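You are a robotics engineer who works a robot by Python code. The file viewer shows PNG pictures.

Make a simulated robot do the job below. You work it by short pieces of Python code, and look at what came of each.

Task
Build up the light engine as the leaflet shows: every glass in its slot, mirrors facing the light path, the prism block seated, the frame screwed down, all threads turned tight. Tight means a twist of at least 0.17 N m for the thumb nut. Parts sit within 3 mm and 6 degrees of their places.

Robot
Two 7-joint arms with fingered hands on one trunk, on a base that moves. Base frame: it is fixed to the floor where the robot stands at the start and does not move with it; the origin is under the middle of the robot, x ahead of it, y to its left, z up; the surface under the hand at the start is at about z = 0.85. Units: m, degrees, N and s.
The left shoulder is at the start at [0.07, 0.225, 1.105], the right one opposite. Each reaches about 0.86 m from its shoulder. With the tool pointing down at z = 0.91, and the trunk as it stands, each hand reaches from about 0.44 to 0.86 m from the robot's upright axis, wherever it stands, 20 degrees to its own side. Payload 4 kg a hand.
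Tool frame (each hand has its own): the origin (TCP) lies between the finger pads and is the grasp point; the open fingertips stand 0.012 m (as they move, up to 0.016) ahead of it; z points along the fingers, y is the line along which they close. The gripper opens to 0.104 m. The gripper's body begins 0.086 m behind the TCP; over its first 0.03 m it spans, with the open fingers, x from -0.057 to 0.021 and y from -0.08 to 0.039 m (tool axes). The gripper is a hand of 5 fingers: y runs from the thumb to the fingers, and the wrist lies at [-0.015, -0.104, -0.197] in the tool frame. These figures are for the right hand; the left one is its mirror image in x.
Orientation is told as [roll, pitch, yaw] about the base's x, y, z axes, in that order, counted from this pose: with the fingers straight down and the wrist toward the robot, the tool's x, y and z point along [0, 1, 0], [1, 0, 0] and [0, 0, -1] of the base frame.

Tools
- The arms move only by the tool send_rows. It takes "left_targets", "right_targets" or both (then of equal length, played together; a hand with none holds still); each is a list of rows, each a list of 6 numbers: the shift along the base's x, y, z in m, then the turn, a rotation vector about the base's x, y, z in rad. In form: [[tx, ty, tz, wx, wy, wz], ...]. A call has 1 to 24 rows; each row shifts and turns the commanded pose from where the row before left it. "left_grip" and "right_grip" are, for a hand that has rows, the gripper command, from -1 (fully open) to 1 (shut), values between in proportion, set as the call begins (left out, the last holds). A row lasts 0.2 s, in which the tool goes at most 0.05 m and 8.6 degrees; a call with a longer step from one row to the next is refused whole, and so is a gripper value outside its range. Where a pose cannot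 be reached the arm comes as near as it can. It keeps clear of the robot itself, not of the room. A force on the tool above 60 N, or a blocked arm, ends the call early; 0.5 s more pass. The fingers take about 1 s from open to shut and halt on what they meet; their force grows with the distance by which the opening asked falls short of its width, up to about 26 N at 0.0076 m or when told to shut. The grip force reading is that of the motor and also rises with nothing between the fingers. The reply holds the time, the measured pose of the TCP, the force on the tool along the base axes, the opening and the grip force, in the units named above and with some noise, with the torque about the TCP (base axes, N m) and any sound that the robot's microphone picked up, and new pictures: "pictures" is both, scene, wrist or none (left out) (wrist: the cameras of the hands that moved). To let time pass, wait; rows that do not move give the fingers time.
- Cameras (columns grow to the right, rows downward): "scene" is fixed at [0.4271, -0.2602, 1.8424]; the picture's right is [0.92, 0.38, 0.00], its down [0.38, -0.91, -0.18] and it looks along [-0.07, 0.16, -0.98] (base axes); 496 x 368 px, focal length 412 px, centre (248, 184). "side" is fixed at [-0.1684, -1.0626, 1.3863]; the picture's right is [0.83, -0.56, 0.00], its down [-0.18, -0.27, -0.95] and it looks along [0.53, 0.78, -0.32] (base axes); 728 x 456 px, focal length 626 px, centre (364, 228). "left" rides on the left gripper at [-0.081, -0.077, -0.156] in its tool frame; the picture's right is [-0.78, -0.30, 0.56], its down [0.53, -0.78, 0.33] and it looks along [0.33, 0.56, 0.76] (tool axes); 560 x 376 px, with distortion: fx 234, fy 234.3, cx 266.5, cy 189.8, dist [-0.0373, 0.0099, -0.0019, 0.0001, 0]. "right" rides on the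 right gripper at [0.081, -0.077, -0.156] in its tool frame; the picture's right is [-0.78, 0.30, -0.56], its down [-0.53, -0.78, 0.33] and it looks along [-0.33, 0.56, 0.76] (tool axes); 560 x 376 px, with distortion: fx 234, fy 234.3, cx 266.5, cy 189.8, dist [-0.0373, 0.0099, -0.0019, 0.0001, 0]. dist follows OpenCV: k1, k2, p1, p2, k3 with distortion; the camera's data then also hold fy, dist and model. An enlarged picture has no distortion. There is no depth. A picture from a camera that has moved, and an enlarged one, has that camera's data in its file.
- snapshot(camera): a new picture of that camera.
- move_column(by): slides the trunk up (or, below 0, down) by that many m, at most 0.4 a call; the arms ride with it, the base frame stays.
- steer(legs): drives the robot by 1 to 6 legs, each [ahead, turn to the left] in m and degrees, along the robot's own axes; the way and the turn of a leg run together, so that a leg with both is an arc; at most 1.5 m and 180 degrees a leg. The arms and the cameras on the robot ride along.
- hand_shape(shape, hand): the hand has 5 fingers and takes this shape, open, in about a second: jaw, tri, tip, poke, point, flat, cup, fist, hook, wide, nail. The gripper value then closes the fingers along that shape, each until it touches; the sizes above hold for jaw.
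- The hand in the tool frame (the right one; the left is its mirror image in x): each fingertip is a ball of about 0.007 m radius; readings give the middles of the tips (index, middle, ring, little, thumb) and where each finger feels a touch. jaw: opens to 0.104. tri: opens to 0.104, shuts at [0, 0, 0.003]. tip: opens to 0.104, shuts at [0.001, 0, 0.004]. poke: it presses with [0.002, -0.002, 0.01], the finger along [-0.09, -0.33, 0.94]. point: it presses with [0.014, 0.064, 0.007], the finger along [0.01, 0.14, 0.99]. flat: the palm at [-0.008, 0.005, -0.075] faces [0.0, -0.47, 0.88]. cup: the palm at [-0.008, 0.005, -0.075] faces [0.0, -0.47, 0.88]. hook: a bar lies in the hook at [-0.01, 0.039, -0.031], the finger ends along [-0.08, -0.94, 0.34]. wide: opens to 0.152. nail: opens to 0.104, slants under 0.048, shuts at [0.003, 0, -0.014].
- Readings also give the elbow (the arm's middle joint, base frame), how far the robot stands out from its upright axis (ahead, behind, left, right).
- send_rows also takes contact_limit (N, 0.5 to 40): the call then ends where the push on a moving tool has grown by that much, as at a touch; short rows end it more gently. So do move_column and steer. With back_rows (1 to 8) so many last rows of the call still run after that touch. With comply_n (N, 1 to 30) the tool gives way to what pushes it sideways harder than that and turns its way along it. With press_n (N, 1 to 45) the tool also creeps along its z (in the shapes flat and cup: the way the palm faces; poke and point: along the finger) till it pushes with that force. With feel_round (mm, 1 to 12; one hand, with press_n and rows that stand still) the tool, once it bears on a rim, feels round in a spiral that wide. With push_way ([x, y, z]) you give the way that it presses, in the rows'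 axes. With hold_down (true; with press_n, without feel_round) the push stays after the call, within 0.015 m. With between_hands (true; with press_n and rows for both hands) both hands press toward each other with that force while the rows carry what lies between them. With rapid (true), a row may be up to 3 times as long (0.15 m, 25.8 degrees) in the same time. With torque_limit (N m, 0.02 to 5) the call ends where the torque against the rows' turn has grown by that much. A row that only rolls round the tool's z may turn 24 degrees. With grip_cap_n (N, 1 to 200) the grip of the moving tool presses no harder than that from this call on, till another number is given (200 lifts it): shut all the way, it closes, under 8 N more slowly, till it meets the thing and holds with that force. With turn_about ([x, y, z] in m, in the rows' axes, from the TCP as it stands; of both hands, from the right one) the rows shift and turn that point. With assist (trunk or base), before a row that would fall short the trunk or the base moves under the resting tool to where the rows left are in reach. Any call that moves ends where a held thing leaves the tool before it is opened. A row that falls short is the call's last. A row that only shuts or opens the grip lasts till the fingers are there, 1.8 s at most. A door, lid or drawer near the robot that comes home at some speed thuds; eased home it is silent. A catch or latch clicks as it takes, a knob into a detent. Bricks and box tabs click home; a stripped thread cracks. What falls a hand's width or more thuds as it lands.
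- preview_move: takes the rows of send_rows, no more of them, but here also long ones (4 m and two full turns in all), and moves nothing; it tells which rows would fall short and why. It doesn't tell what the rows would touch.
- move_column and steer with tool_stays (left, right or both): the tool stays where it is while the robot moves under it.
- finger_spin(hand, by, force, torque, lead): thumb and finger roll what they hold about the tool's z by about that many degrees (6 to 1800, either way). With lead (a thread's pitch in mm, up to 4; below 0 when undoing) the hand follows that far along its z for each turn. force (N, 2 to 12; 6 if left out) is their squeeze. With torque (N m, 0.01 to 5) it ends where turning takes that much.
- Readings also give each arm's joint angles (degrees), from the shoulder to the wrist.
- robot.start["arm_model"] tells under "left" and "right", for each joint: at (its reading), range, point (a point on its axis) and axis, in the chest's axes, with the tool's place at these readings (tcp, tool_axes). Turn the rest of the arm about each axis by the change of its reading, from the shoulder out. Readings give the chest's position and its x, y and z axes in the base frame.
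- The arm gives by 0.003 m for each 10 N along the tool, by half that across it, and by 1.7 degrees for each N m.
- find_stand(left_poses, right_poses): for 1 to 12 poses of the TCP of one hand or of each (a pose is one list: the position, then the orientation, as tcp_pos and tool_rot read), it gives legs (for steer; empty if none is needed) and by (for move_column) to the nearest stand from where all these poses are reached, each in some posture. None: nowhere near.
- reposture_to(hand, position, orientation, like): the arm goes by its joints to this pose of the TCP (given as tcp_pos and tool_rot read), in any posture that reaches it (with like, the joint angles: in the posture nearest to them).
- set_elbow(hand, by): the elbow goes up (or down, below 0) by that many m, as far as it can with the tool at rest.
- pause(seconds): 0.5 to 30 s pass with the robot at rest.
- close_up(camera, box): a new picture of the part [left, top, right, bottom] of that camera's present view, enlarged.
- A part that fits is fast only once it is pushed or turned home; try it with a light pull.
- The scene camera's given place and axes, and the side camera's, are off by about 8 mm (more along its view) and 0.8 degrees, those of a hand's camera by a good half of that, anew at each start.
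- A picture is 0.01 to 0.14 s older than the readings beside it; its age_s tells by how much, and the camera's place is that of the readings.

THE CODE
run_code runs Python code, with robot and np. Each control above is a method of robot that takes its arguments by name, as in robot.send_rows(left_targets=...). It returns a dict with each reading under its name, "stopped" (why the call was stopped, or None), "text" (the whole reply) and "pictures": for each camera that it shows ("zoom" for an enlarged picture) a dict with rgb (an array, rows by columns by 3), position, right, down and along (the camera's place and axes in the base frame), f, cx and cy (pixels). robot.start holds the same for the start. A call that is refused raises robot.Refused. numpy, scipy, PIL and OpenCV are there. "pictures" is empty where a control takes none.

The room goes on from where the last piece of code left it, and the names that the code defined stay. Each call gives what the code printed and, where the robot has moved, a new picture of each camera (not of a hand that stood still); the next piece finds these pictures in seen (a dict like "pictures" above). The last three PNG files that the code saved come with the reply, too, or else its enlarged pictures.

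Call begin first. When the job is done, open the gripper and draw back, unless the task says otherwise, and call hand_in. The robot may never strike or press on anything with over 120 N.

Request:
begin()

```text
The code runs in /workdir/runs/start0.
time: 0.0
left_tcp_pos: [0.5597, 0.0444, 1.1742]
left_tool_rot: [0.0, 0.0, 0.0]
left_ft_force: [0.1, 0.4, -0.5]
left_wrist_torque: [-0.02, 0.0, -0.02]
left_grip_width: 0.1036
left_finger_force: 0.0
left_shape: jaw
left_fingertips: [[-0.006, 0.0578, 0.0032], [0.0107, 0.0589, 0.0035], [0.0277, 0.0597, -0.0001], [0.043, 0.057, -0.019], [0.001, -0.0588, 0.002]]
left_joint angles: [99.2, 13.2, -52.0, 85.6, 57.4, -115.2, 55.7]
left_elbow: [0.3878, 0.2846, 1.1691]
right_tcp_pos: [0.4566, -0.3674, 1.1968]
right_tool_rot: [0.0, 0.0, 0.2]
right_ft_force: [0.2, 0.9, -0.1]
right_wrist_torque: [0.0, -0.01, -0.06]
right_grip_width: 0.1035
right_finger_force: 0.0
right_shape: jaw
right_fingertips: [[0.0059, 0.0571, 0.0036], [-0.0111, 0.0591, 0.0033], [-0.0282, 0.0589, 0.0004], [-0.0424, 0.0562, -0.018], [0.0008, -0.0589, 0.0018]]
right_joint angles: [2.1, 123.1, 26.8, 102.0, 114.5, -73.2, 25.7]
right_elbow: [0.0804, -0.4976, 1.2925]
trunk travel left (down, up): [-0.6, 0.34]
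robot x, y, heading: [0.0062, -0.0017, 0.2]
stands out: [0.636, 0.27, 0.361, 0.575]
chest position: [-0.0007, 0.0006, 1.1037]
chest axes: [[1.0, 0.0, -0.0002], [0.0, 1.0, 0.0001], [0.0002, -0.0001, 1.0]]
at 0 s; pictures: scene, right, left, side
```

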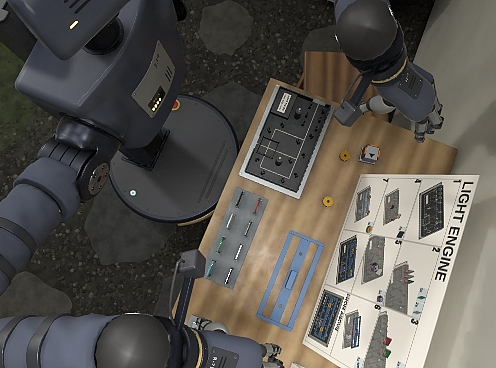

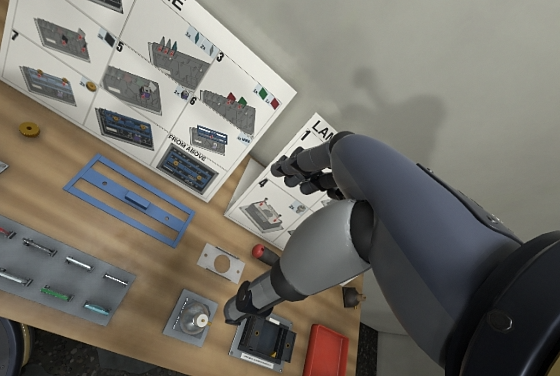

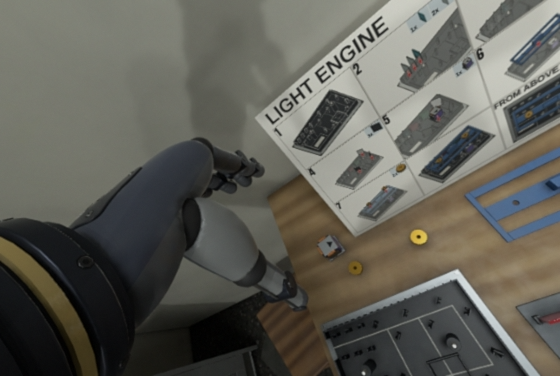

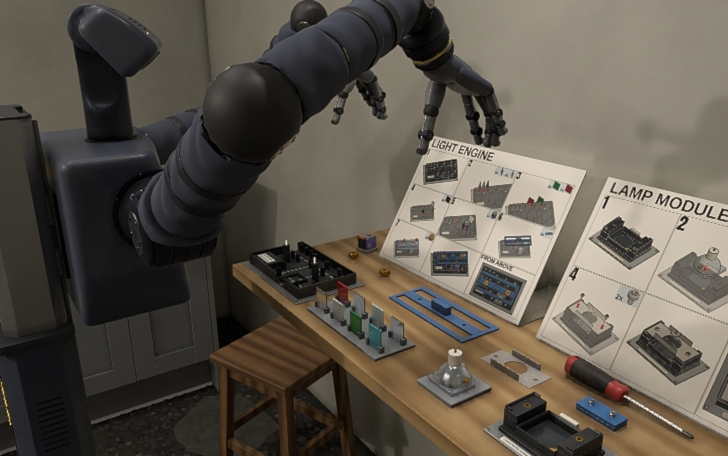

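```python
from PIL import Image
import os
def save(p, name, s=1):
    im = Image.fromarray(p['rgb'] if isinstance(p, dict) else p)
    if s!=1: im = im.resize((int(im.width*s), int(im.height*s)), Image.LANCZOS)
    im.save(name)
r = robot.close_up(camera='scene', box=[300,165,480,368])
print(r['text']); print(r['pictures']['zoom']['rgb'].shape, {k:v for k,v in r['pictures']['zoom'].items() if k!='rgb'})
r2 = robot.close_up(camera='side', box=[375,130,595,330])
r3 = robot.close_up(camera='scene', box=[190,70,400,300])
print(robot.start.keys())
print(robot.start['arm_model'])
```

```text
1.81 times; it has an f, cx and cy of its own
(368, 496, 3) {'position': array([ 0.4271, -0.2602,  1.8424]), 'right': array([0.9244, 0.3814, 0.    ]), 'down': array([ 0.3754, -0.9098, -0.1772]), 'along': array([-0.0676,  0.1638, -0.9842]), 'f': 746.3, 'cx': 46.4, 'cy': 34.4, 'age_s': 0.127}
dict_keys(['stopped', 'text', 'time', 'left_tcp_pos', 'left_tool_rot', 'left_ft_force', 'left_wrist_torque', 'left_grip_width', 'left_finger_force', 'left_shape', 'left_fingertips', 'left_joint angles', 'left_elbow', 'right_tcp_pos', 'right_tool_rot', 'right_ft_force', 'right_wrist_torque', 'right_grip_width', 'right_finger_force', 'right_shape', 'right_fingertips', 'right_joint angles', 'right_elbow', 'trunk travel left (down, up)', 'robot x, y, heading', 'stands out', 'chest position', 'chest axes', 'pictures', 'arm_model'])
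{'left': {'at': [99.2, 13.17, -51.98, 85.61, 57.37, -115.17, 55.67], 'range': [[-66.0, 170.0], [-23.0, 147.0], [-147.0, 147.0], [2.0, 144.0], [-164.0, 164.0], [-115.0, 115.0], [-172.0, 172.0]], 'point': [[0.0698, 0.1551, 0.0001], [0.0698, 0.2251, 0.0], [0.165, 0.2477, 0.0155], [0.3886, 0.285, 0.0642], [0.4227, 0.2166, 0.1305], [0.4547, 0.059, 0.2669], [0.4878, 0.059, 0.2229]], 'axis': [[0.0, -1.0, 0.0001], [-0.16, 0.0001, 0.9871], [-0.9612, -0.2278, -0.1558], [0.2646, -0.5998, -0.7551], [-0.1518, 0.7473, -0.6469], [-0.6594, -0.5641, -0.4969], [-0.6018, 0.0, 0.7986]], 'slides': [False, False, False, False, False, False, False], 'tcp': [0.5591, 0.044, 0.0696], 'tool_axes': [[-0.0002, 1.0, -0.0001], [1.0, 0.0002, 0.0], [0.0, -0.0001, -1.0]]}, 'right': {'at': [2.07, 123.1, 26.84, 102.0, 114.51, -73.17, 25.67], 'range': [[-66.0, 170.0], [-23.0, 147.0], [-147.0, 147.0], [2.0, 144.0], [-164.0, 164.0], [-115.0, 115.0], [-172.0, 172.0]], 'point': [[0.0698, -0.1549, 0.0001], [0.0698, -0.2249, 0.0001], [0.0678, -0.3078, 0.0542], [0.0808, -0.4963, 0.1885], [0.1697, -0.4705, 0.2294], [0.3516, -0.3829, 0.2901], [0.3847, -0.3829, 0.2462]], 'axis': [[0.0, -1.0, 0.0001], [-0.9993, 0.0, -0.0364], [-0.0199, -0.8376, 0.5459], [-0.4784, 0.4874, 0.7304], [0.8629, 0.4154, 0.2879], [0.3469, -0.901, 0.2604], [0.6018, 0.0008, -0.7987]], 'slides': [False, False, False, False, False, False, False], 'tcp': [0.456, -0.3678, 0.0929], 'tool_axes': [[-0.0009, 1.0, 0.0003], [1.0, 0.0009, -0.0001], [-0.0001, 0.0003, -1.0]]}}
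at 0 s; pictures: 002_zoom.png, 003_zoom.png, 004_zoom.png
```

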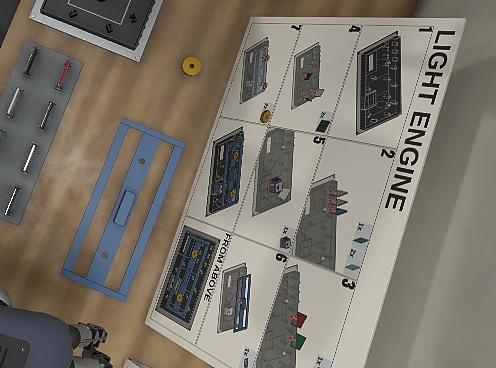

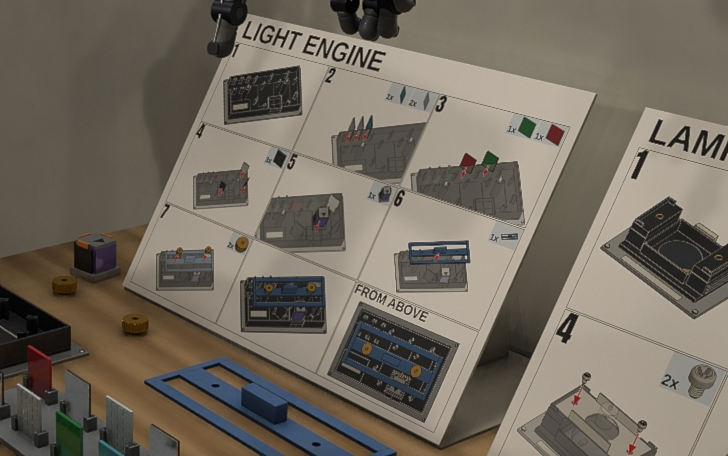

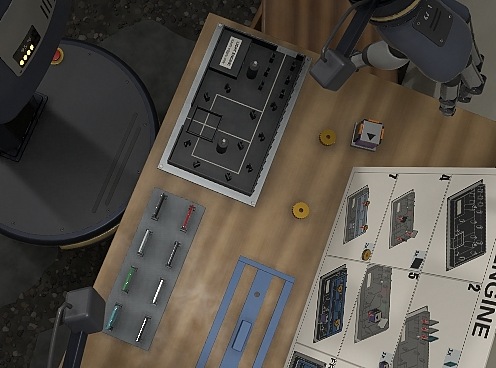

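```python
def zoom(cam, box, name=None, s=1):
    r = robot.close_up(camera=cam, box=[int(b) for b in box])
    p = r['pictures']['zoom']
    if name: save(p, name, s)
    return p
p=zoom('side',[415,145,535,220],'a.png',1.6)
p=zoom('side',[480,165,600,240],'b.png',1.6)
p=zoom('side',[385,195,505,270],'c.png',1.6)
```

```text
at 0 s; pictures: a.png, b.png, c.png
```

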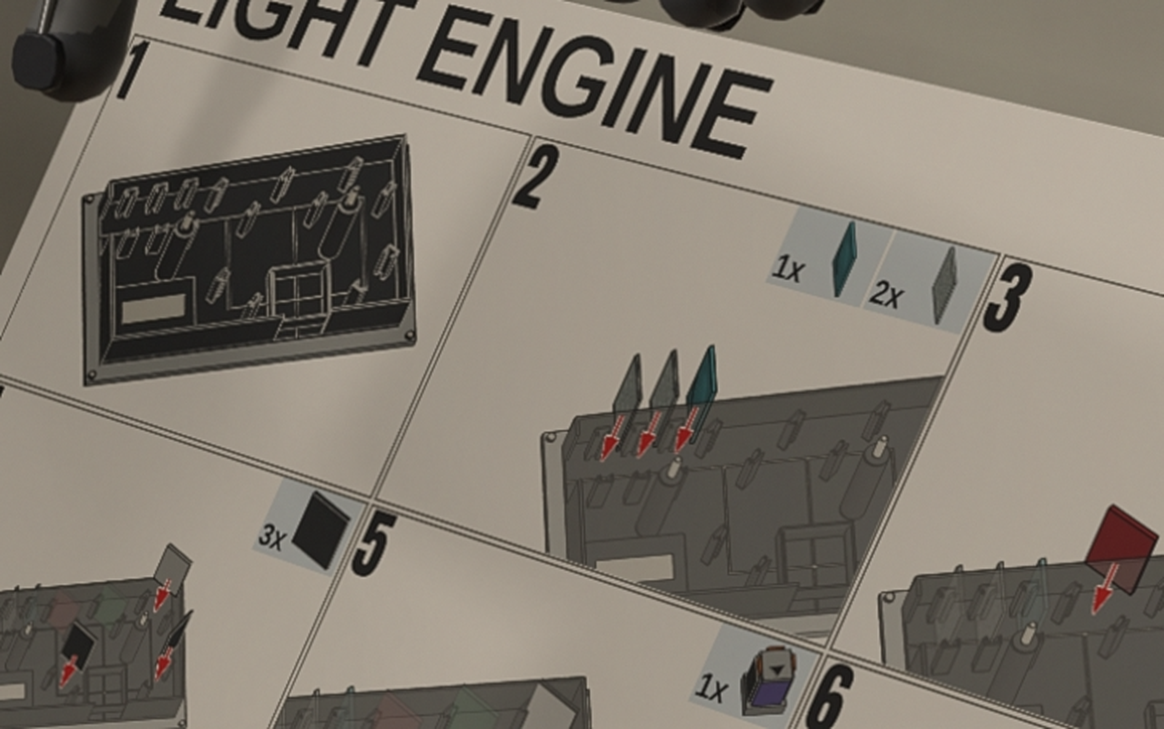

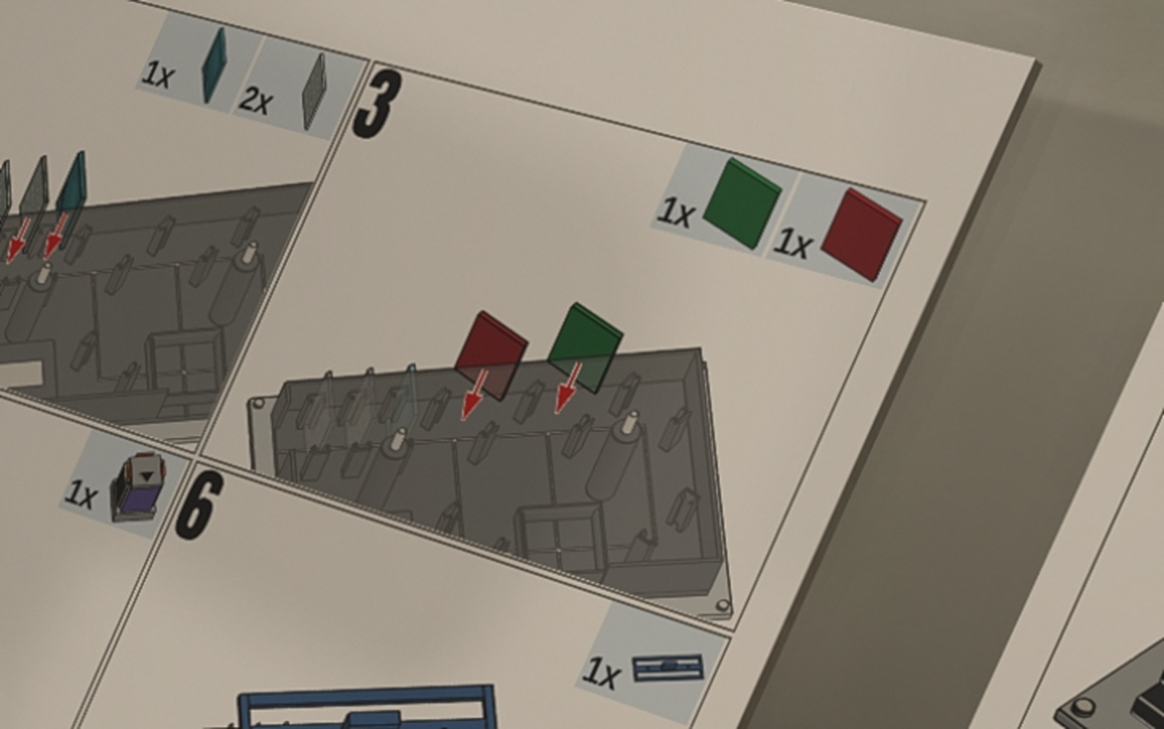

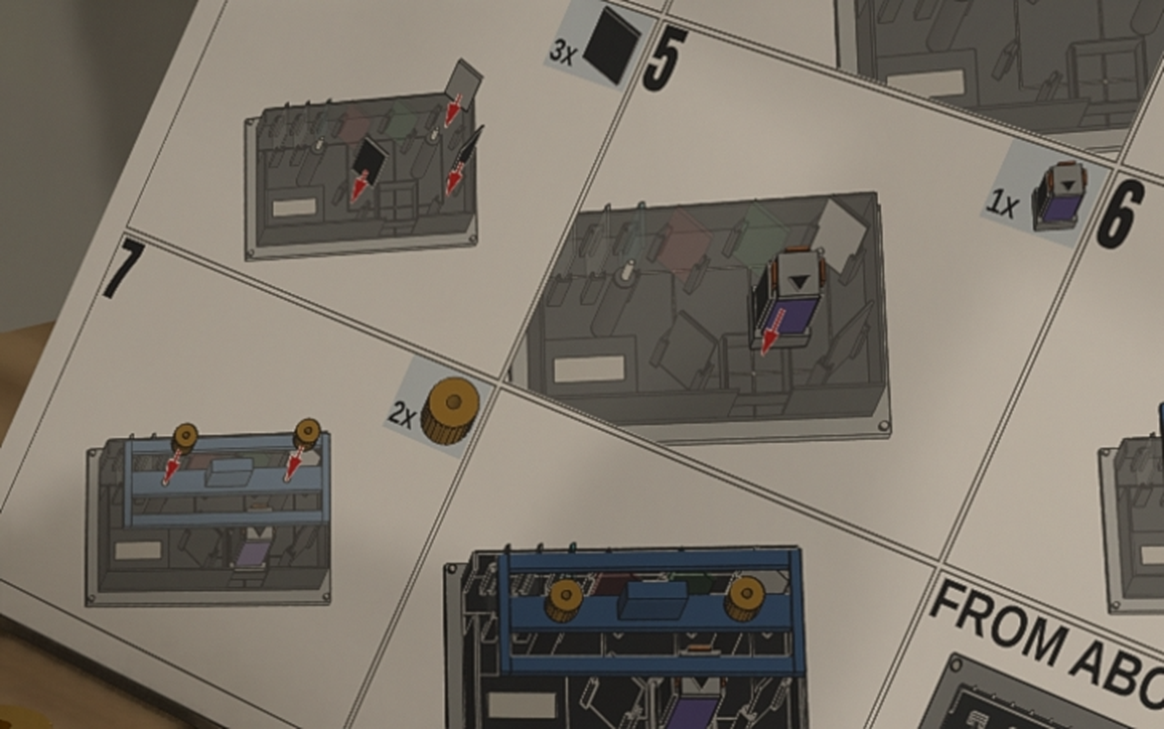

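```python
p=zoom('side',[425,225,545,320],'a.png',1.8)
p=zoom('side',[300,275,420,360],'b.png',1.8)
p=zoom('side',[245,225,395,310],'c.png',1.8)
```

```text
at 0 s; pictures: a.png, b.png, c.png
```

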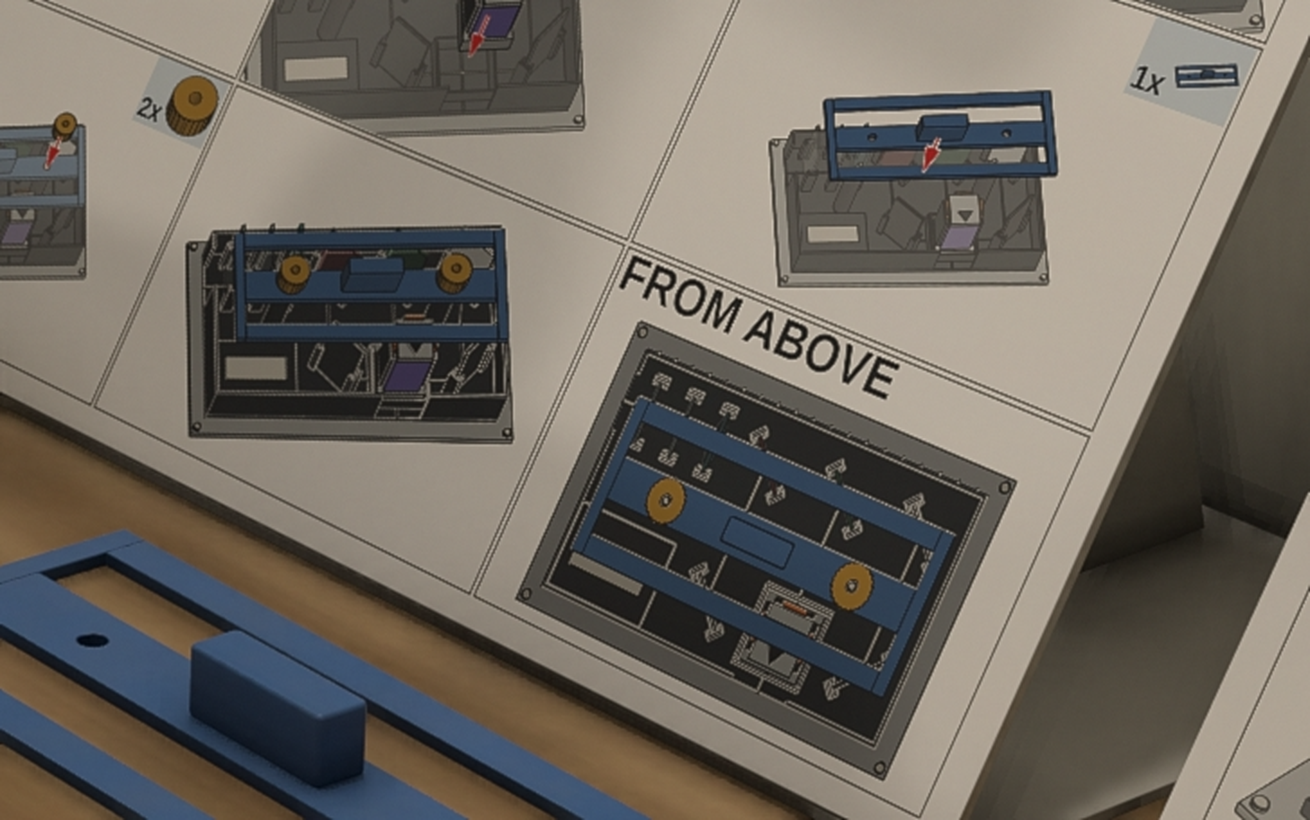

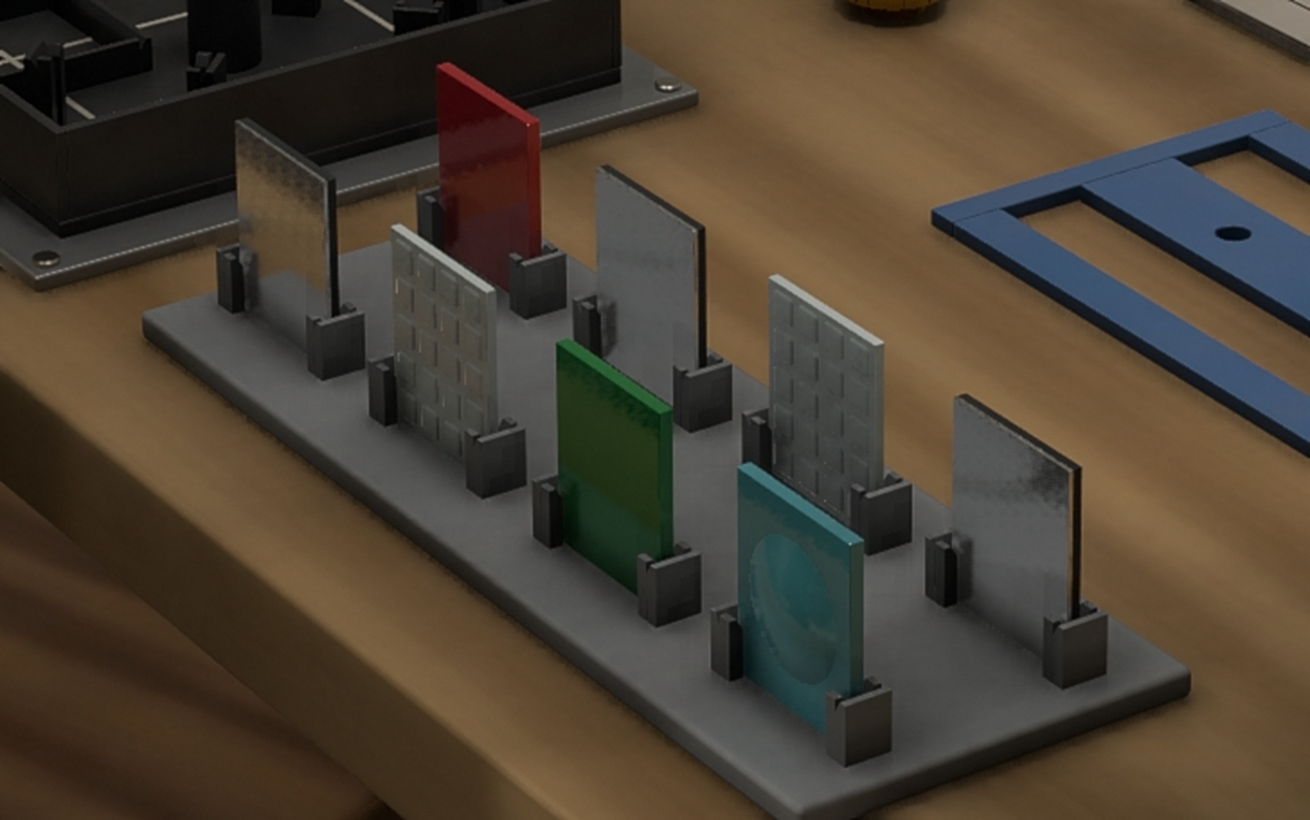

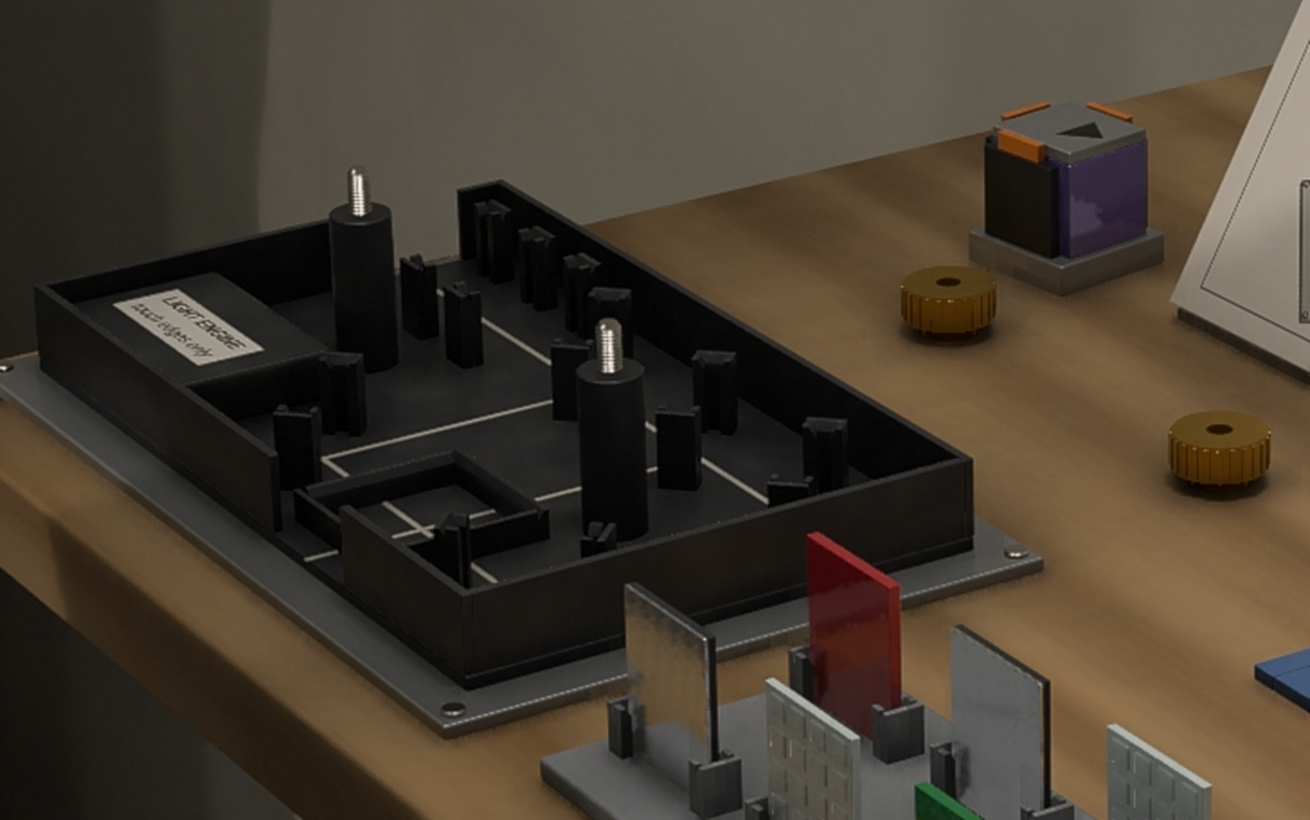

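```python
p=zoom('scene',[235,75,345,200],'a.png',2.6)
p=zoom('scene',[195,185,280,295],'b.png',2.6)
p=zoom('scene',[315,135,395,215],'c.png',2.6)
```

```text
at 0 s; pictures: a.png, b.png, c.png
```

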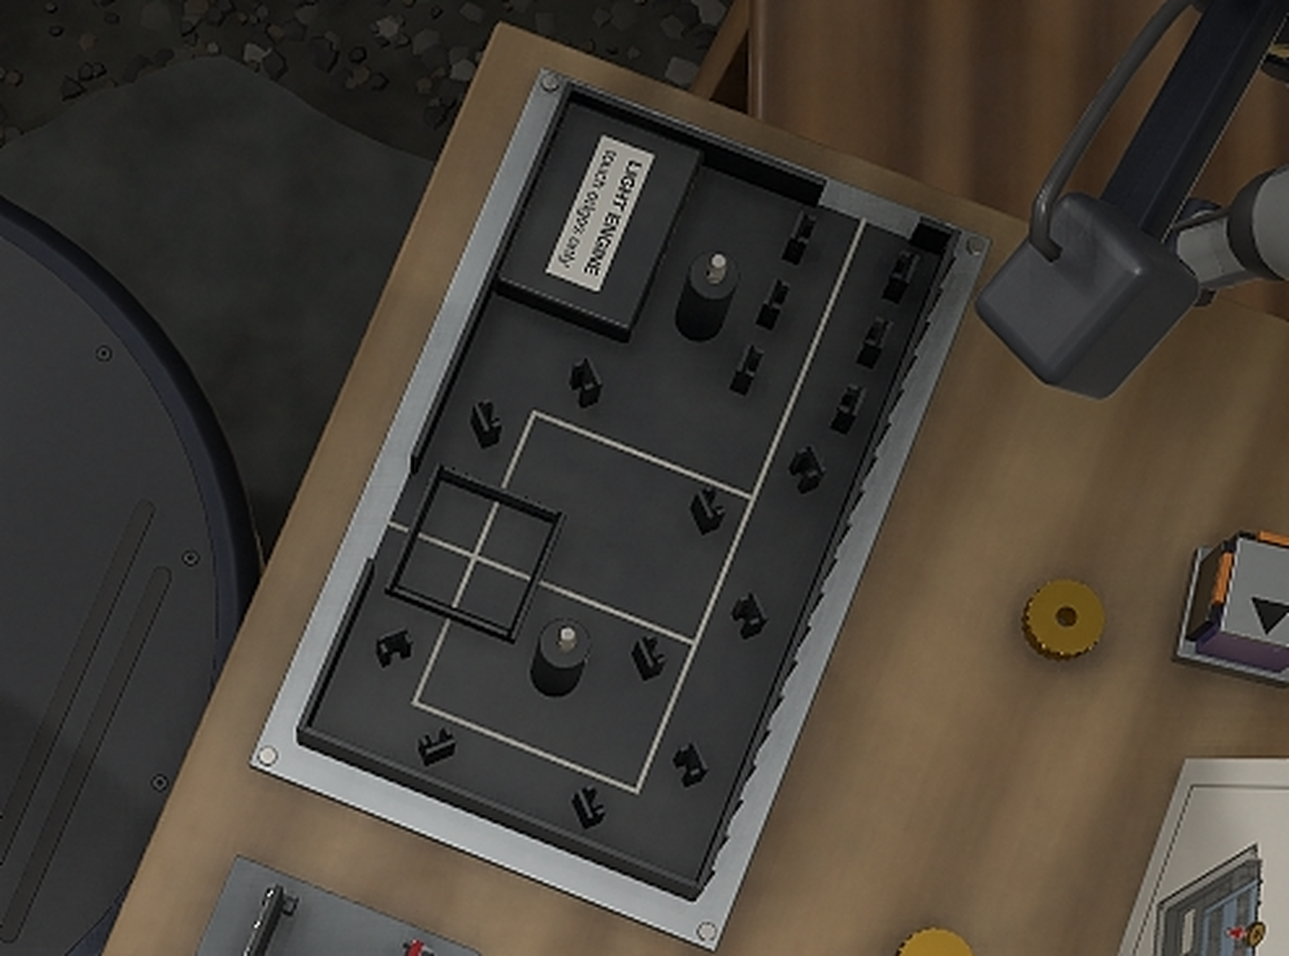

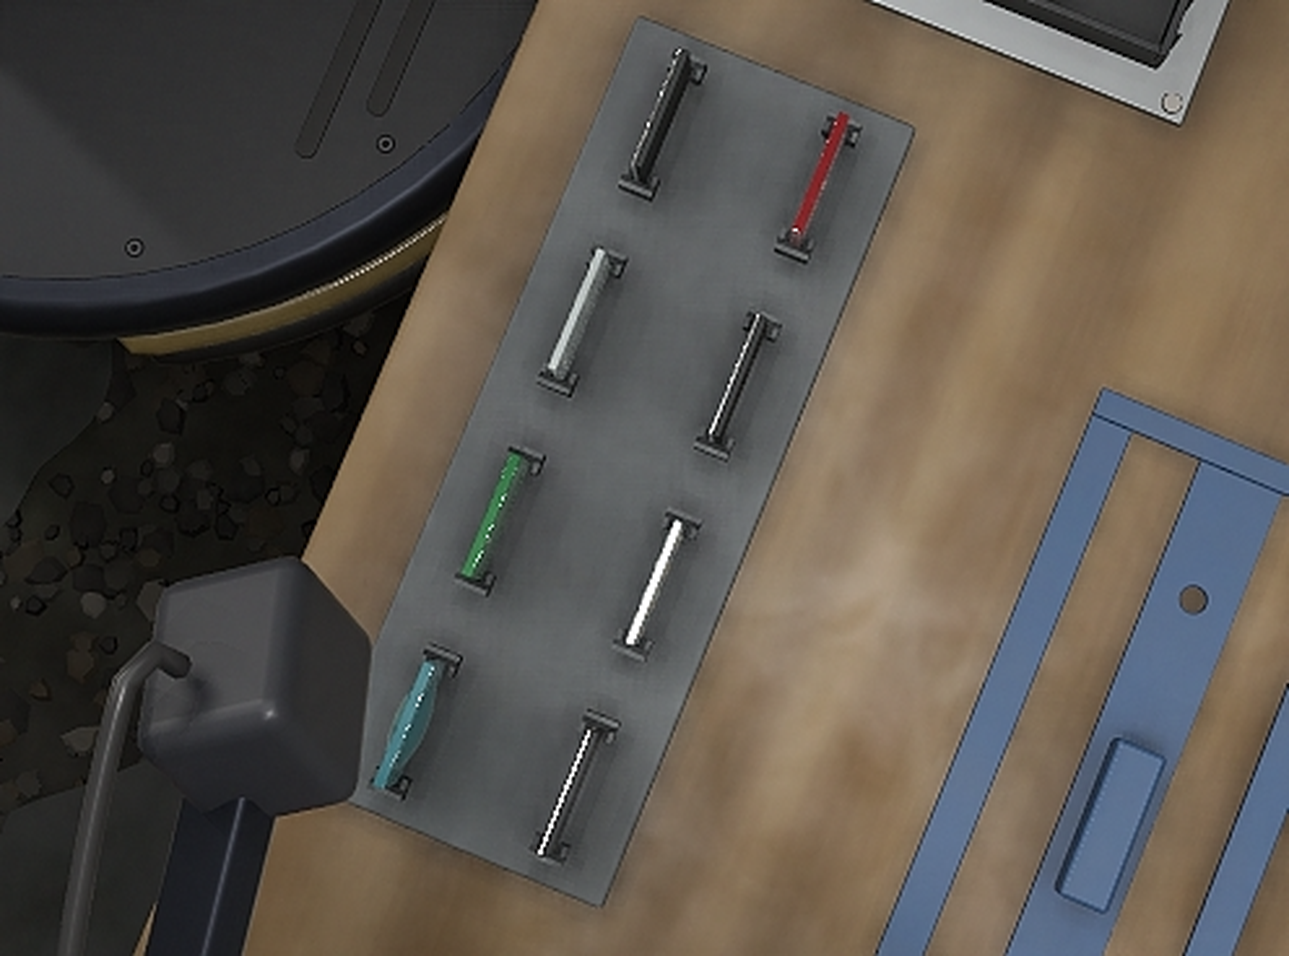

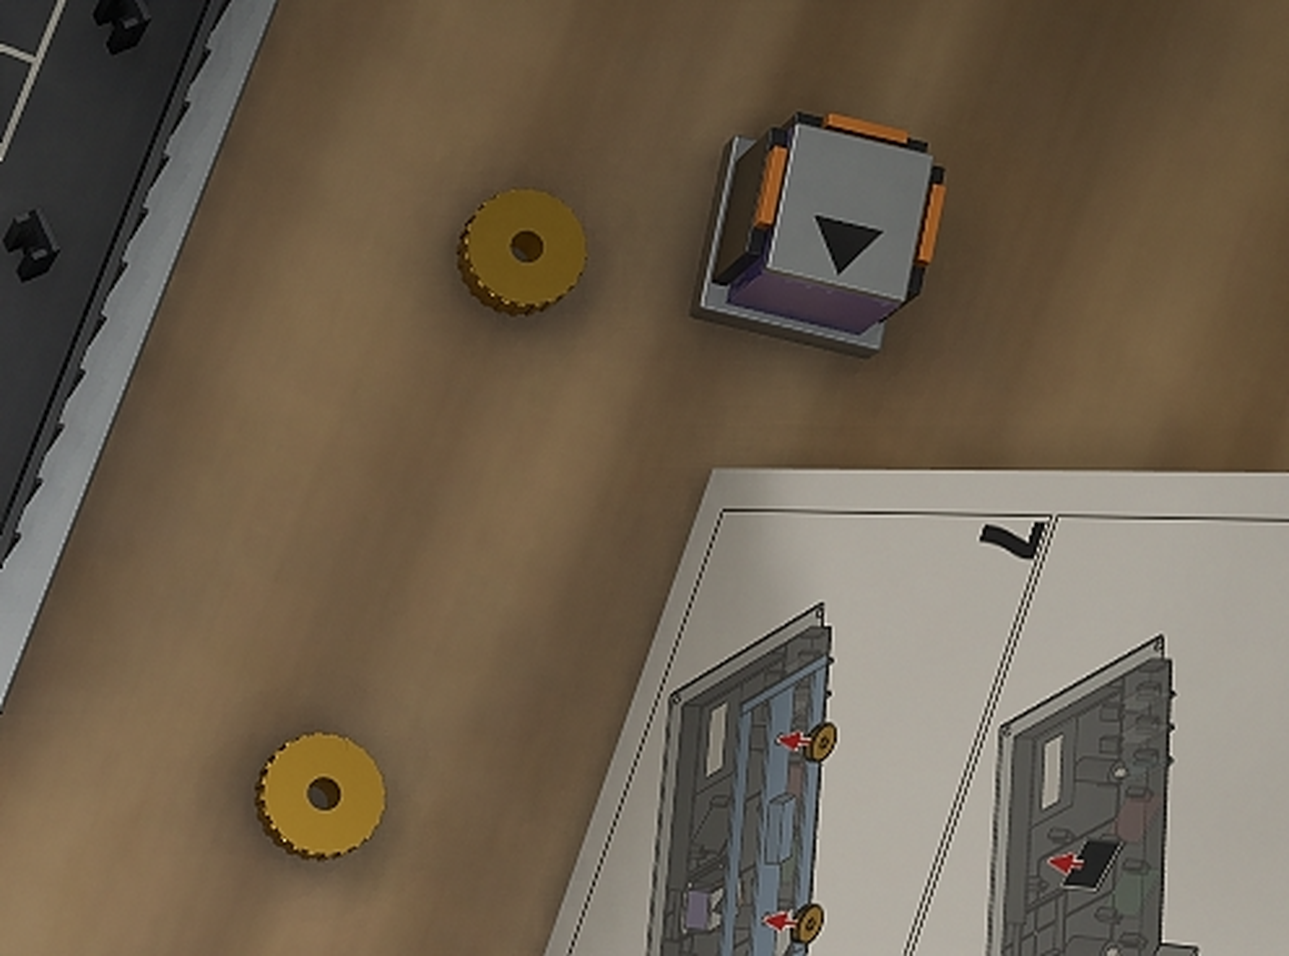

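```python
import cv2
from scipy.spatial.transform import Rotation as Rot
np.set_printoptions(precision=4, suppress=True, linewidth=160)
def ray(p,u,v):
    if 'dist' in p and p['dist'] is not None and np.any(p['dist']):
        K=np.array([[p['f'],0,p['cx']],[0,p.get('fy',p['f']),p['cy']],[0,0,1]])
        x,y=cv2.undistortPoints(np.array([[[u,v]]],float),K,np.array(p['dist'],float))[0,0]
    else:
        x=(u-p['cx'])/p['f']; y=(v-p['cy'])/p['f']
    d=x*np.array(p['right'])+y*np.array(p['down'])+np.array(p['along'])
    return np.array(p['position'],float), d/np.linalg.norm(d)
def onz(p,u,v,z):
    o,d=ray(p,u,v); return o+d*(z-o[2])/d[2]
def tri(obs):
    A=np.zeros((3,3)); b=np.zeros(3); R=[]
    for p,u,v in obs:
        o,d=ray(p,u,v); M=np.eye(3)-np.outer(d,d); A+=M; b+=M@o; R.append((o,M))
    X=np.linalg.solve(A,b)
    return X,[round(1000*np.linalg.norm(M@(X-o)),2) for o,M in R]
def proj(p,X):
    X=np.atleast_2d(np.array(X,float))-np.array(p['position'])
    c=np.stack([X@np.array(p['right']),X@np.array(p['down']),X@np.array(p['along'])],1)
    x=c[:,0]/c[:,2]; y=c[:,1]/c[:,2]
    if 'dist' in p and p['dist'] is not None and np.any(p['dist']):
        k1,k2,p1,p2,k3=p['dist']; r2=x*x+y*y; s=1+k1*r2+k2*r2*r2+k3*r2**3
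        x,y=x*s+2*p1*x*y+p2*(r2+2*x*x), y*s+p1*(r2+2*y*y)+2*p2*x*y
    return np.stack([x*p['f']+p['cx'],y*p.get('fy',p['f'])+p['cy']],1)
sH=zoom('scene',[235,75,345,200]); sR=zoom('scene',[195,185,280,295]); sP=zoom('scene',[315,135,395,215])
dR=zoom('side',[300,275,420,360]); dH=zoom('side',[245,225,395,310])
def T(n,a,ua,b,ub):
    print(n,*tri([(a,ua[0]/2.6,ua[1]/2.6),(b,ub[0]/1.8,ub[1]/1.8)]))
T('stud1',sH,(718,261),dH,(358,170))
T('stud2',sH,(568,634),dH,(608,323))
T('screw near right',sH,(267,755),dH,(453,708))
T('screw far right',sH,(706,931),dH,(1016,551))
T('screw near left',sH,(549,80),dH,(3,367))
T('nut1',sP,(526,246),dH,(948,282))
T('nut2',sP,(324,793),dH,(1219,429))
T('prism tip',sP,(840,272),dH,(1102,136))
T('red top L',sR,(843,114),dR,(443,65))
T('red top R',sR,(796,236),dR,(533,123))
T('teal top L',sR,(433,662),dR,(744,466))
T('teal top R',sR,(381,787),dR,(856,541))
T('rack corner',sR,(602,905),dR,(1190,674))
T('frame hole',sR,(1193,599),dR,(1232,233))
T('corner line',sH,(535,412),dH,(322,459))
```

```text
stud1 [0.4105 0.1024 0.9219] [np.float64(3.39), np.float64(3.39)]
stud2 [ 0.4107 -0.0239  0.9215] [np.float64(2.7), np.float64(2.7)]
screw near right [ 0.3362 -0.0825  0.8661] [np.float64(2.78), np.float64(2.78)]
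screw far right [ 0.485  -0.0824  0.8666] [np.float64(3.12), np.float64(3.12)]
screw near left [0.3362 0.161  0.8664] [np.float64(4.27), np.float64(4.27)]
nut1 [0.5536 0.0522 0.8766] [np.float64(3.54), np.float64(3.54)]
nut2 [ 0.5545 -0.0673  0.876 ] [np.float64(3.08), np.float64(3.08)]
prism tip [0.609  0.0622 0.9028] [np.float64(3.59), np.float64(3.59)]
red top L [ 0.4035 -0.1255  0.9065] [np.float64(2.48), np.float64(2.48)]
red top R [ 0.4036 -0.1597  0.9066] [np.float64(1.67), np.float64(1.67)]
teal top L [ 0.3587 -0.2969  0.9048] [np.float64(1.49), np.float64(1.49)]
teal top R [ 0.3586 -0.3306  0.9053] [np.float64(1.14), np.float64(1.14)]
rack corner [ 0.4225 -0.3399  0.8645] [np.float64(1.93), np.float64(1.93)]
frame hole [ 0.5391 -0.2059  0.8653] [np.float64(2.66), np.float64(2.66)]
corner line [0.3732 0.0534 0.8694] [np.float64(3.15), np.float64(3.15)]
at 0 s; pictures: 016_zoom.png, 017_zoom.png, 018_zoom.png
```

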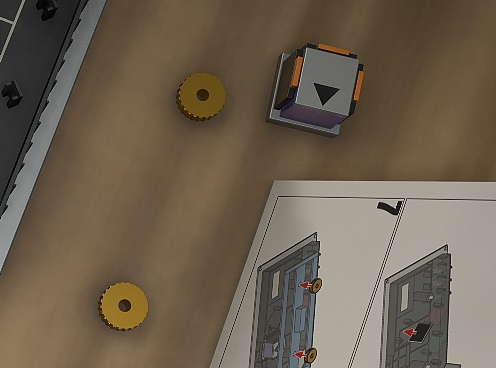

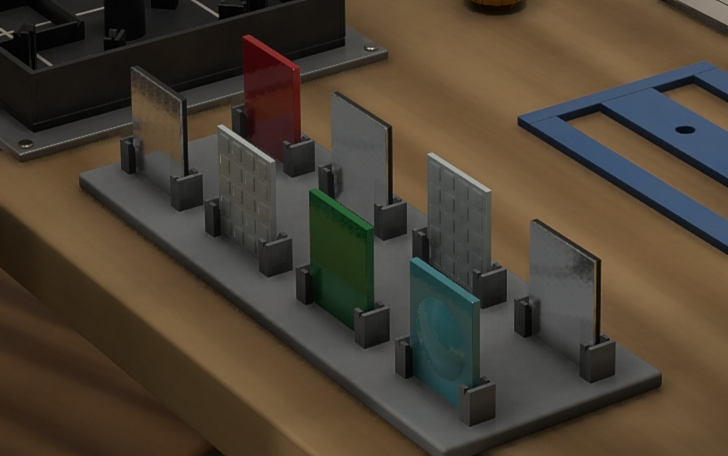

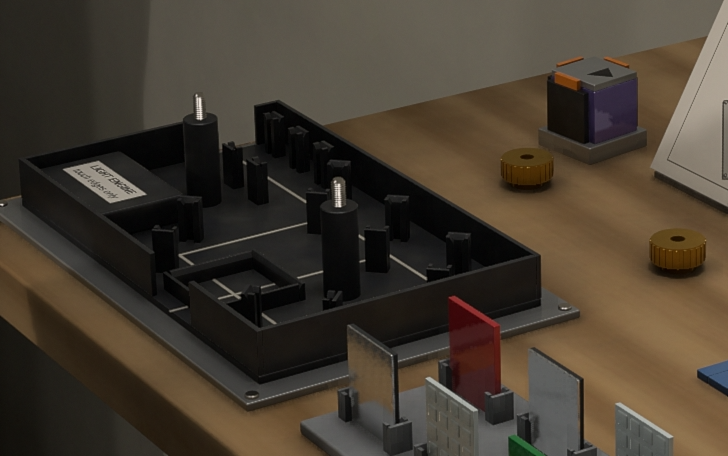

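```python
from scipy.optimize import least_squares
R0=np.array([[0,1,0],[1,0,0],[0,0,-1.]]).T
def Rtool(rpy): return Rot.from_euler('xyz',rpy,degrees=True).as_matrix()@R0
def rpy_of(R): return Rot.from_matrix(R@R0.T).as_euler('xyz',degrees=True)
AM=robot.start['arm_model']
def rodr(a,t):
    a=a/np.linalg.norm(a); K=np.array([[0,-a[2],a[1]],[a[2],0,-a[0]],[-a[1],a[0],0]])
    return np.eye(3)+np.sin(t)*K+(1-np.cos(t))*K@K
def fk(h,q):
    m=AM[h]; R=np.eye(3); t=np.zeros(3); pts=[]
    for i in range(7):
        p=np.array(m['point'][i]); pts.append(R@p+t)
        Ri=rodr(np.array(m['axis'][i]),np.radians(q[i]-m['at'][i]))
        t=t+R@(p-Ri@p); R=R@Ri
    return R@np.array(m['tcp'])+t, R@np.array(m['tool_axes']).T, np.array(pts)
def ik(h,pos,rpy,chest,q0=None,n=6,seed=0):
    m=AM[h]; lo,hi=np.array(m['range']).T; Rt=Rtool(rpy); pt=np.array(pos)-np.array(chest)
    mid=(lo+hi)/2; half=(hi-lo)/2; rng=np.random.default_rng(seed); out=[]
    def f(q):
        p,R,_=fk(h,q)
        return np.r_[(p-pt)*100,Rot.from_matrix(R@Rt.T).as_rotvec()*20,0.05*((q-mid)/half)**3]
    for k in range(n):
        s=np.clip(q0,lo+1,hi-1) if (q0 is not None and k==0) else mid+half*rng.uniform(-.7,.7,7)
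        r=least_squares(f,s,bounds=(lo,hi),max_nfev=60)
        e=np.linalg.norm(r.fun[:6])
        if e<0.05: out.append((np.min(np.minimum(r.x-lo,hi-r.x)),r.x))
    out.sort(key=lambda a:-a[0]); return out
PR=[[0.358,-0.314,0.9,0,0,90],[0.358,-0.143,0.9,0,0,90],[0.403,-0.143,0.9,0,0,90],[0.452,0.128,0.9,0,0,0],[0.452,0.053,0.9,0,0,45],[0.373,-0.05,0.9,0,0,-45],[0.373,0.053,0.9,0,0,45],[0.54,-0.27,0.88,0,0,0],[0.41,0.04,0.95,0,0,0]]
PL=[[0.358,-0.143,0.9,0,0,-90],[0.373,0.053,0.9,0,0,45],[0.61,0.07,0.9,0,0,10],[0.373,0,0.9,0,0,-90]]
print(robot.find_stand(right_poses=PR)['text'])
print(robot.find_stand(left_poses=PL)['text'])
print(robot.find_stand(left_poses=PL,right_poses=PR)['text'])
print(robot.find_stand(right_poses=PR+[[0.358,-0.143,0.9,0,0,-90]])['text'])
```

```text
legs: []
by: 0.0
legs: []
by: 0.0
legs: []
by: 0.0
legs: []
by: 0.0
at 0 s; pictures: scene, side
```

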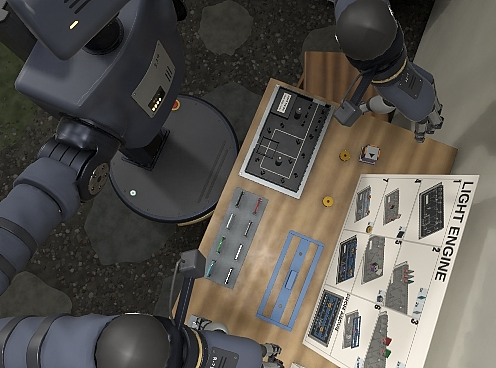

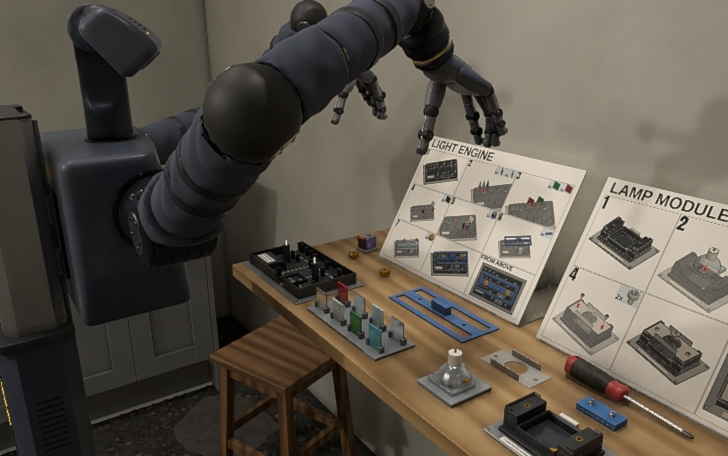

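```python
import time
t0=time.time()
for chest in [(0,0,1.104),(0,0,1.25),(-0.12,0,1.25),(-0.12,0,1.38)]:
    print('chest',chest)
    q=np.array([30,50,30,100,60,-30,25.])
    for P in PR+[[0.358,-0.143,0.9,0,0,-90]]:
        o=ik('right',P[:3],P[3:],chest,q,n=2)
        if o: print(' R',P,round(o[0][0]),np.round(o[0][1]), np.round(fk('right',o[0][1])[2][3]+chest,2))
        else: print(' R',P,None)
print(time.time()-t0)
```

```text
chest (0, 0, 1.104)
 R [0.358, -0.314, 0.9, 0, 0, 90] 25 [ 47.  89. -48. 119. -58.  72. 114.] [ 0.09 -0.55  1.1 ]
 R [0.358, -0.143, 0.9, 0, 0, 90] 13 [ 85.  66. -86. 131. -74.  58. 149.] [ 0.22 -0.52  1.09]
 R [0.403, -0.143, 0.9, 0, 0, 90] 23 [ 88.  61. -89. 121. -70.  59. 144.] [ 0.24 -0.51  1.1 ]
 R [0.452, 0.128, 0.9, 0, 0, 0] 21 [ 96.  -2. -96. 101.  59. -92. 105.] [ 0.4  -0.19  1.14]
 R [0.452, 0.053, 0.9, 0, 0, 45] 28 [ 72.  22. -73. 116.  53. -80.  44.] [ 0.37 -0.33  1.01]
 R [0.373, -0.05, 0.9, 0, 0, -45] 13 [ 117.    7. -112.  127.   89.  -94.  159.] [ 0.37 -0.25  1.25]
 R [0.373, 0.053, 0.9, 0, 0, 45] 14 [ 88.  23. -90. 130.  55. -74.  66.] [ 0.38 -0.33  1.09]
 R [0.54, -0.27, 0.88, 0, 0, 0] 28 [ 61.  62. -60. 116.  51. -75.  52.] [ 0.22 -0.51  1.03]
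 R [0.41, 0.04, 0.95, 0, 0, 0] 22 [ 113.   11. -100.  122.   71.  -87.  113.] [ 0.37 -0.27  1.23]
 R [0.358, -0.143, 0.9, 0, 0, -90] None
chest (0, 0, 1.25)
 R [0.358, -0.314, 0.9, 0, 0, 90] 32 [ 59.  83. -85. 112. -64.  53. 101.] [ 0.12 -0.55  1.22]
 R [0.358, -0.143, 0.9, 0, 0, 90] 21 [  90.   59. -122.  123.  -84.   31.  141.] [ 0.26 -0.5   1.24]
 R [0.403, -0.143, 0.9, 0, 0, 90] 30 [ 30.  48. -44. 114.  81. -72. -45.] [ 0.2  -0.46  1.06]
 R [0.452, 0.128, 0.9, 0, 0, 0] 16 [ 49.  -3. -78.  95.  11. -99.  80.] [ 0.32 -0.19  1.04]
 R [0.452, 0.053, 0.9, 0, 0, 45] 35 [ 63.  24. -88. 109.  37. -62.  47.] [ 0.35 -0.34  1.11]
 R [0.373, -0.05, 0.9, 0, 0, -45] 7 [  -5.  -16.  -40.  119.  123.  108. -124.] [ 0.06 -0.12  0.94]
 R [0.373, 0.053, 0.9, 0, 0, 45] 22 [ 24.  14. -57. 122.  17. -86.  22.] [ 0.21 -0.29  0.96]
 R [0.54, -0.27, 0.88, 0, 0, 0] 36 [ 54.  60. -77. 108.  35. -57.  62.] [ 0.22 -0.5   1.15]
 R [0.41, 0.04, 0.95, 0, 0, 0] 16 [ 76.  12. -98. 119.  37. -99. 106.] [ 0.39 -0.27  1.17]
 R [0.358, -0.143, 0.9, 0, 0, -90] None
chest (-0.12, 0, 1.25)
 R [0.358, -0.314, 0.9, 0, 0, 90] 38 [ 38.  59. -44.  88. 102. -77. -76.] [ 0.07 -0.5   1.12]
 R [0.358, -0.143, 0.9, 0, 0, 90] 46 [ 47.  45. -58.  98.  90. -68. -51.] [ 0.14 -0.45  1.09]
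 R [0.403, -0.143, 0.9, 0, 0, 90] 46 [ 53.  41. -62.  87.  93. -69. -57.] [ 0.17 -0.43  1.1 ]
 R [0.452, 0.128, 0.9, 0, 0, 0] 19 [ 67.  -4. -88.  71.  31. -78.  80.] [ 0.25 -0.18  1.12]
 R [0.452, 0.053, 0.9, 0, 0, 45] 39 [  83.   16. -107.   84.   61.  -38.   39.] [ 0.27 -0.3   1.2 ]
 R [0.373, -0.05, 0.9, 0, 0, -45] 7 [  17.  -14.  -31.  100.  138.  108. -120.] [ 0.06 -0.13  0.95]
 R [0.373, 0.053, 0.9, 0, 0, 45] 43 [  77.   21. -102.  101.   45.  -49.   52.] [ 0.26 -0.33  1.18]
 R [0.54, -0.27, 0.88, 0, 0, 0] 53 [ 73.  45. -94.  79.  51. -45.  53.] [ 0.19 -0.44  1.18]
 R [0.41, 0.04, 0.95, 0, 0, 0] 32 [ 79.  13. -96.  99.  41. -83.  91.] [ 0.27 -0.28  1.18]
 R [0.358, -0.143, 0.9, 0, 0, -90] None
chest (-0.12, 0, 1.38)
 R [0.358, -0.314, 0.9, 0, 0, 90] 59 [ 52.  55. -83.  71. -60.  56.  84.] [ 0.11 -0.48  1.26]
 R [0.358, -0.143, 0.9, 0, 0, 90] 55 [ 36.  38. -58.  82.  85. -60. -66.] [ 0.12 -0.41  1.17]
 R [0.403, -0.143, 0.9, 0, 0, 90] 49 [ 39.  30. -52.  70.  84. -66. -72.] [ 0.14 -0.38  1.16]
 R [0.452, 0.128, 0.9, 0, 0, 0] 13 [ 51. -10. -84.  52.  15. -64.  77.] [ 0.2  -0.15  1.18]
 R [0.452, 0.053, 0.9, 0, 0, 45] 35 [ 62.  12. -98.  67.  50. -33.  29.] [ 0.24 -0.27  1.22]
 R [0.373, -0.05, 0.9, 0, 0, -45] 16 [ 13.  -7. -36.  84. -34. -93.  78.] [ 0.04 -0.17  1.07]
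 R [0.373, 0.053, 0.9, 0, 0, 45] 41 [ 46.  18. -82.  86.  30. -48.  32.] [ 0.18 -0.31  1.16]
 R [0.54, -0.27, 0.88, 0, 0, 0] 57 [ 51.  34. -75.  59.  39. -36.  44.] [ 0.17 -0.39  1.21]
 R [0.41, 0.04, 0.95, 0, 0, 0] 34 [ 59.  11. -92.  87.  22. -76.  87.] [ 0.23 -0.27  1.21]
 R [0.358, -0.143, 0.9, 0, 0, -90] 8 [ 15. -14. -17.  79. 135. 107. -79.] [ 0.05 -0.14  1.08]
14.928396701812744
at 0 s; pictures: none, as the robot has not moved
```

```python
r=robot.steer(legs=[[-0.12,0]])
print(r['stopped'], r['robot x, y, heading'])
r=robot.move_column(by=0.17)
r=robot.hand_shape(shape='tip',hand='right')
r=robot.hand_shape(shape='tip',hand='left')
print(r['text'])
```

```text
None [-0.1165, -0.003, -0.1]
time: 6.2
left_tcp_pos: [0.4419, 0.0428, 1.344]
left_tool_rot: [0.0, 0.0, 0.0]
left_ft_force: [0.1, -0.1, 0.5]
left_wrist_torque: [-0.03, 0.04, 0.03]
left_grip_width: 0.0977
left_finger_force: 0.1
left_shape: tip
left_fingertips: [[0.0005, 0.0578, 0.0017], [0.0089, -0.0038, -0.0463], [0.0244, -0.0068, -0.0531], [0.037, -0.0079, -0.0576], [0.001, -0.0588, 0.002]]
left_joint angles: [99.5, 13.1, -52.0, 85.3, 57.5, -115.2, 55.6]
left_elbow: [0.271, 0.2853, 1.3382]
right_tcp_pos: [0.3397, -0.368, 1.3669]
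right_tool_rot: [0.0, 0.0, 0.2]
right_ft_force: [0.2, -0.4, 0.5]
right_wrist_torque: [-0.02, -0.05, -0.03]
right_grip_width: 0.0979
right_finger_force: 0.0
right_shape: tip
right_fingertips: [[0.0004, 0.0577, 0.0021], [-0.0091, -0.0037, -0.0477], [-0.025, -0.0066, -0.0558], [-0.0363, -0.0087, -0.0612], [0.0, -0.0603, 0.0013]]
right_joint angles: [2.0, 123.2, 27.0, 101.7, 114.6, -73.3, 25.5]
right_elbow: [-0.0385, -0.4953, 1.4615]
trunk travel left (down, up): [-0.77, 0.17]
robot x, y, heading: [-0.1164, -0.003, -0.1]
stands out: [0.627, 0.27, 0.361, 0.575]
chest position: [-0.1168, 0.0002, 1.2728]
chest axes: [[1.0, 0.0, -0.0001], [0.0, 1.0, 0.0002], [0.0001, -0.0002, 1.0]]
at 6 s; pictures: scene, right, left, side
```

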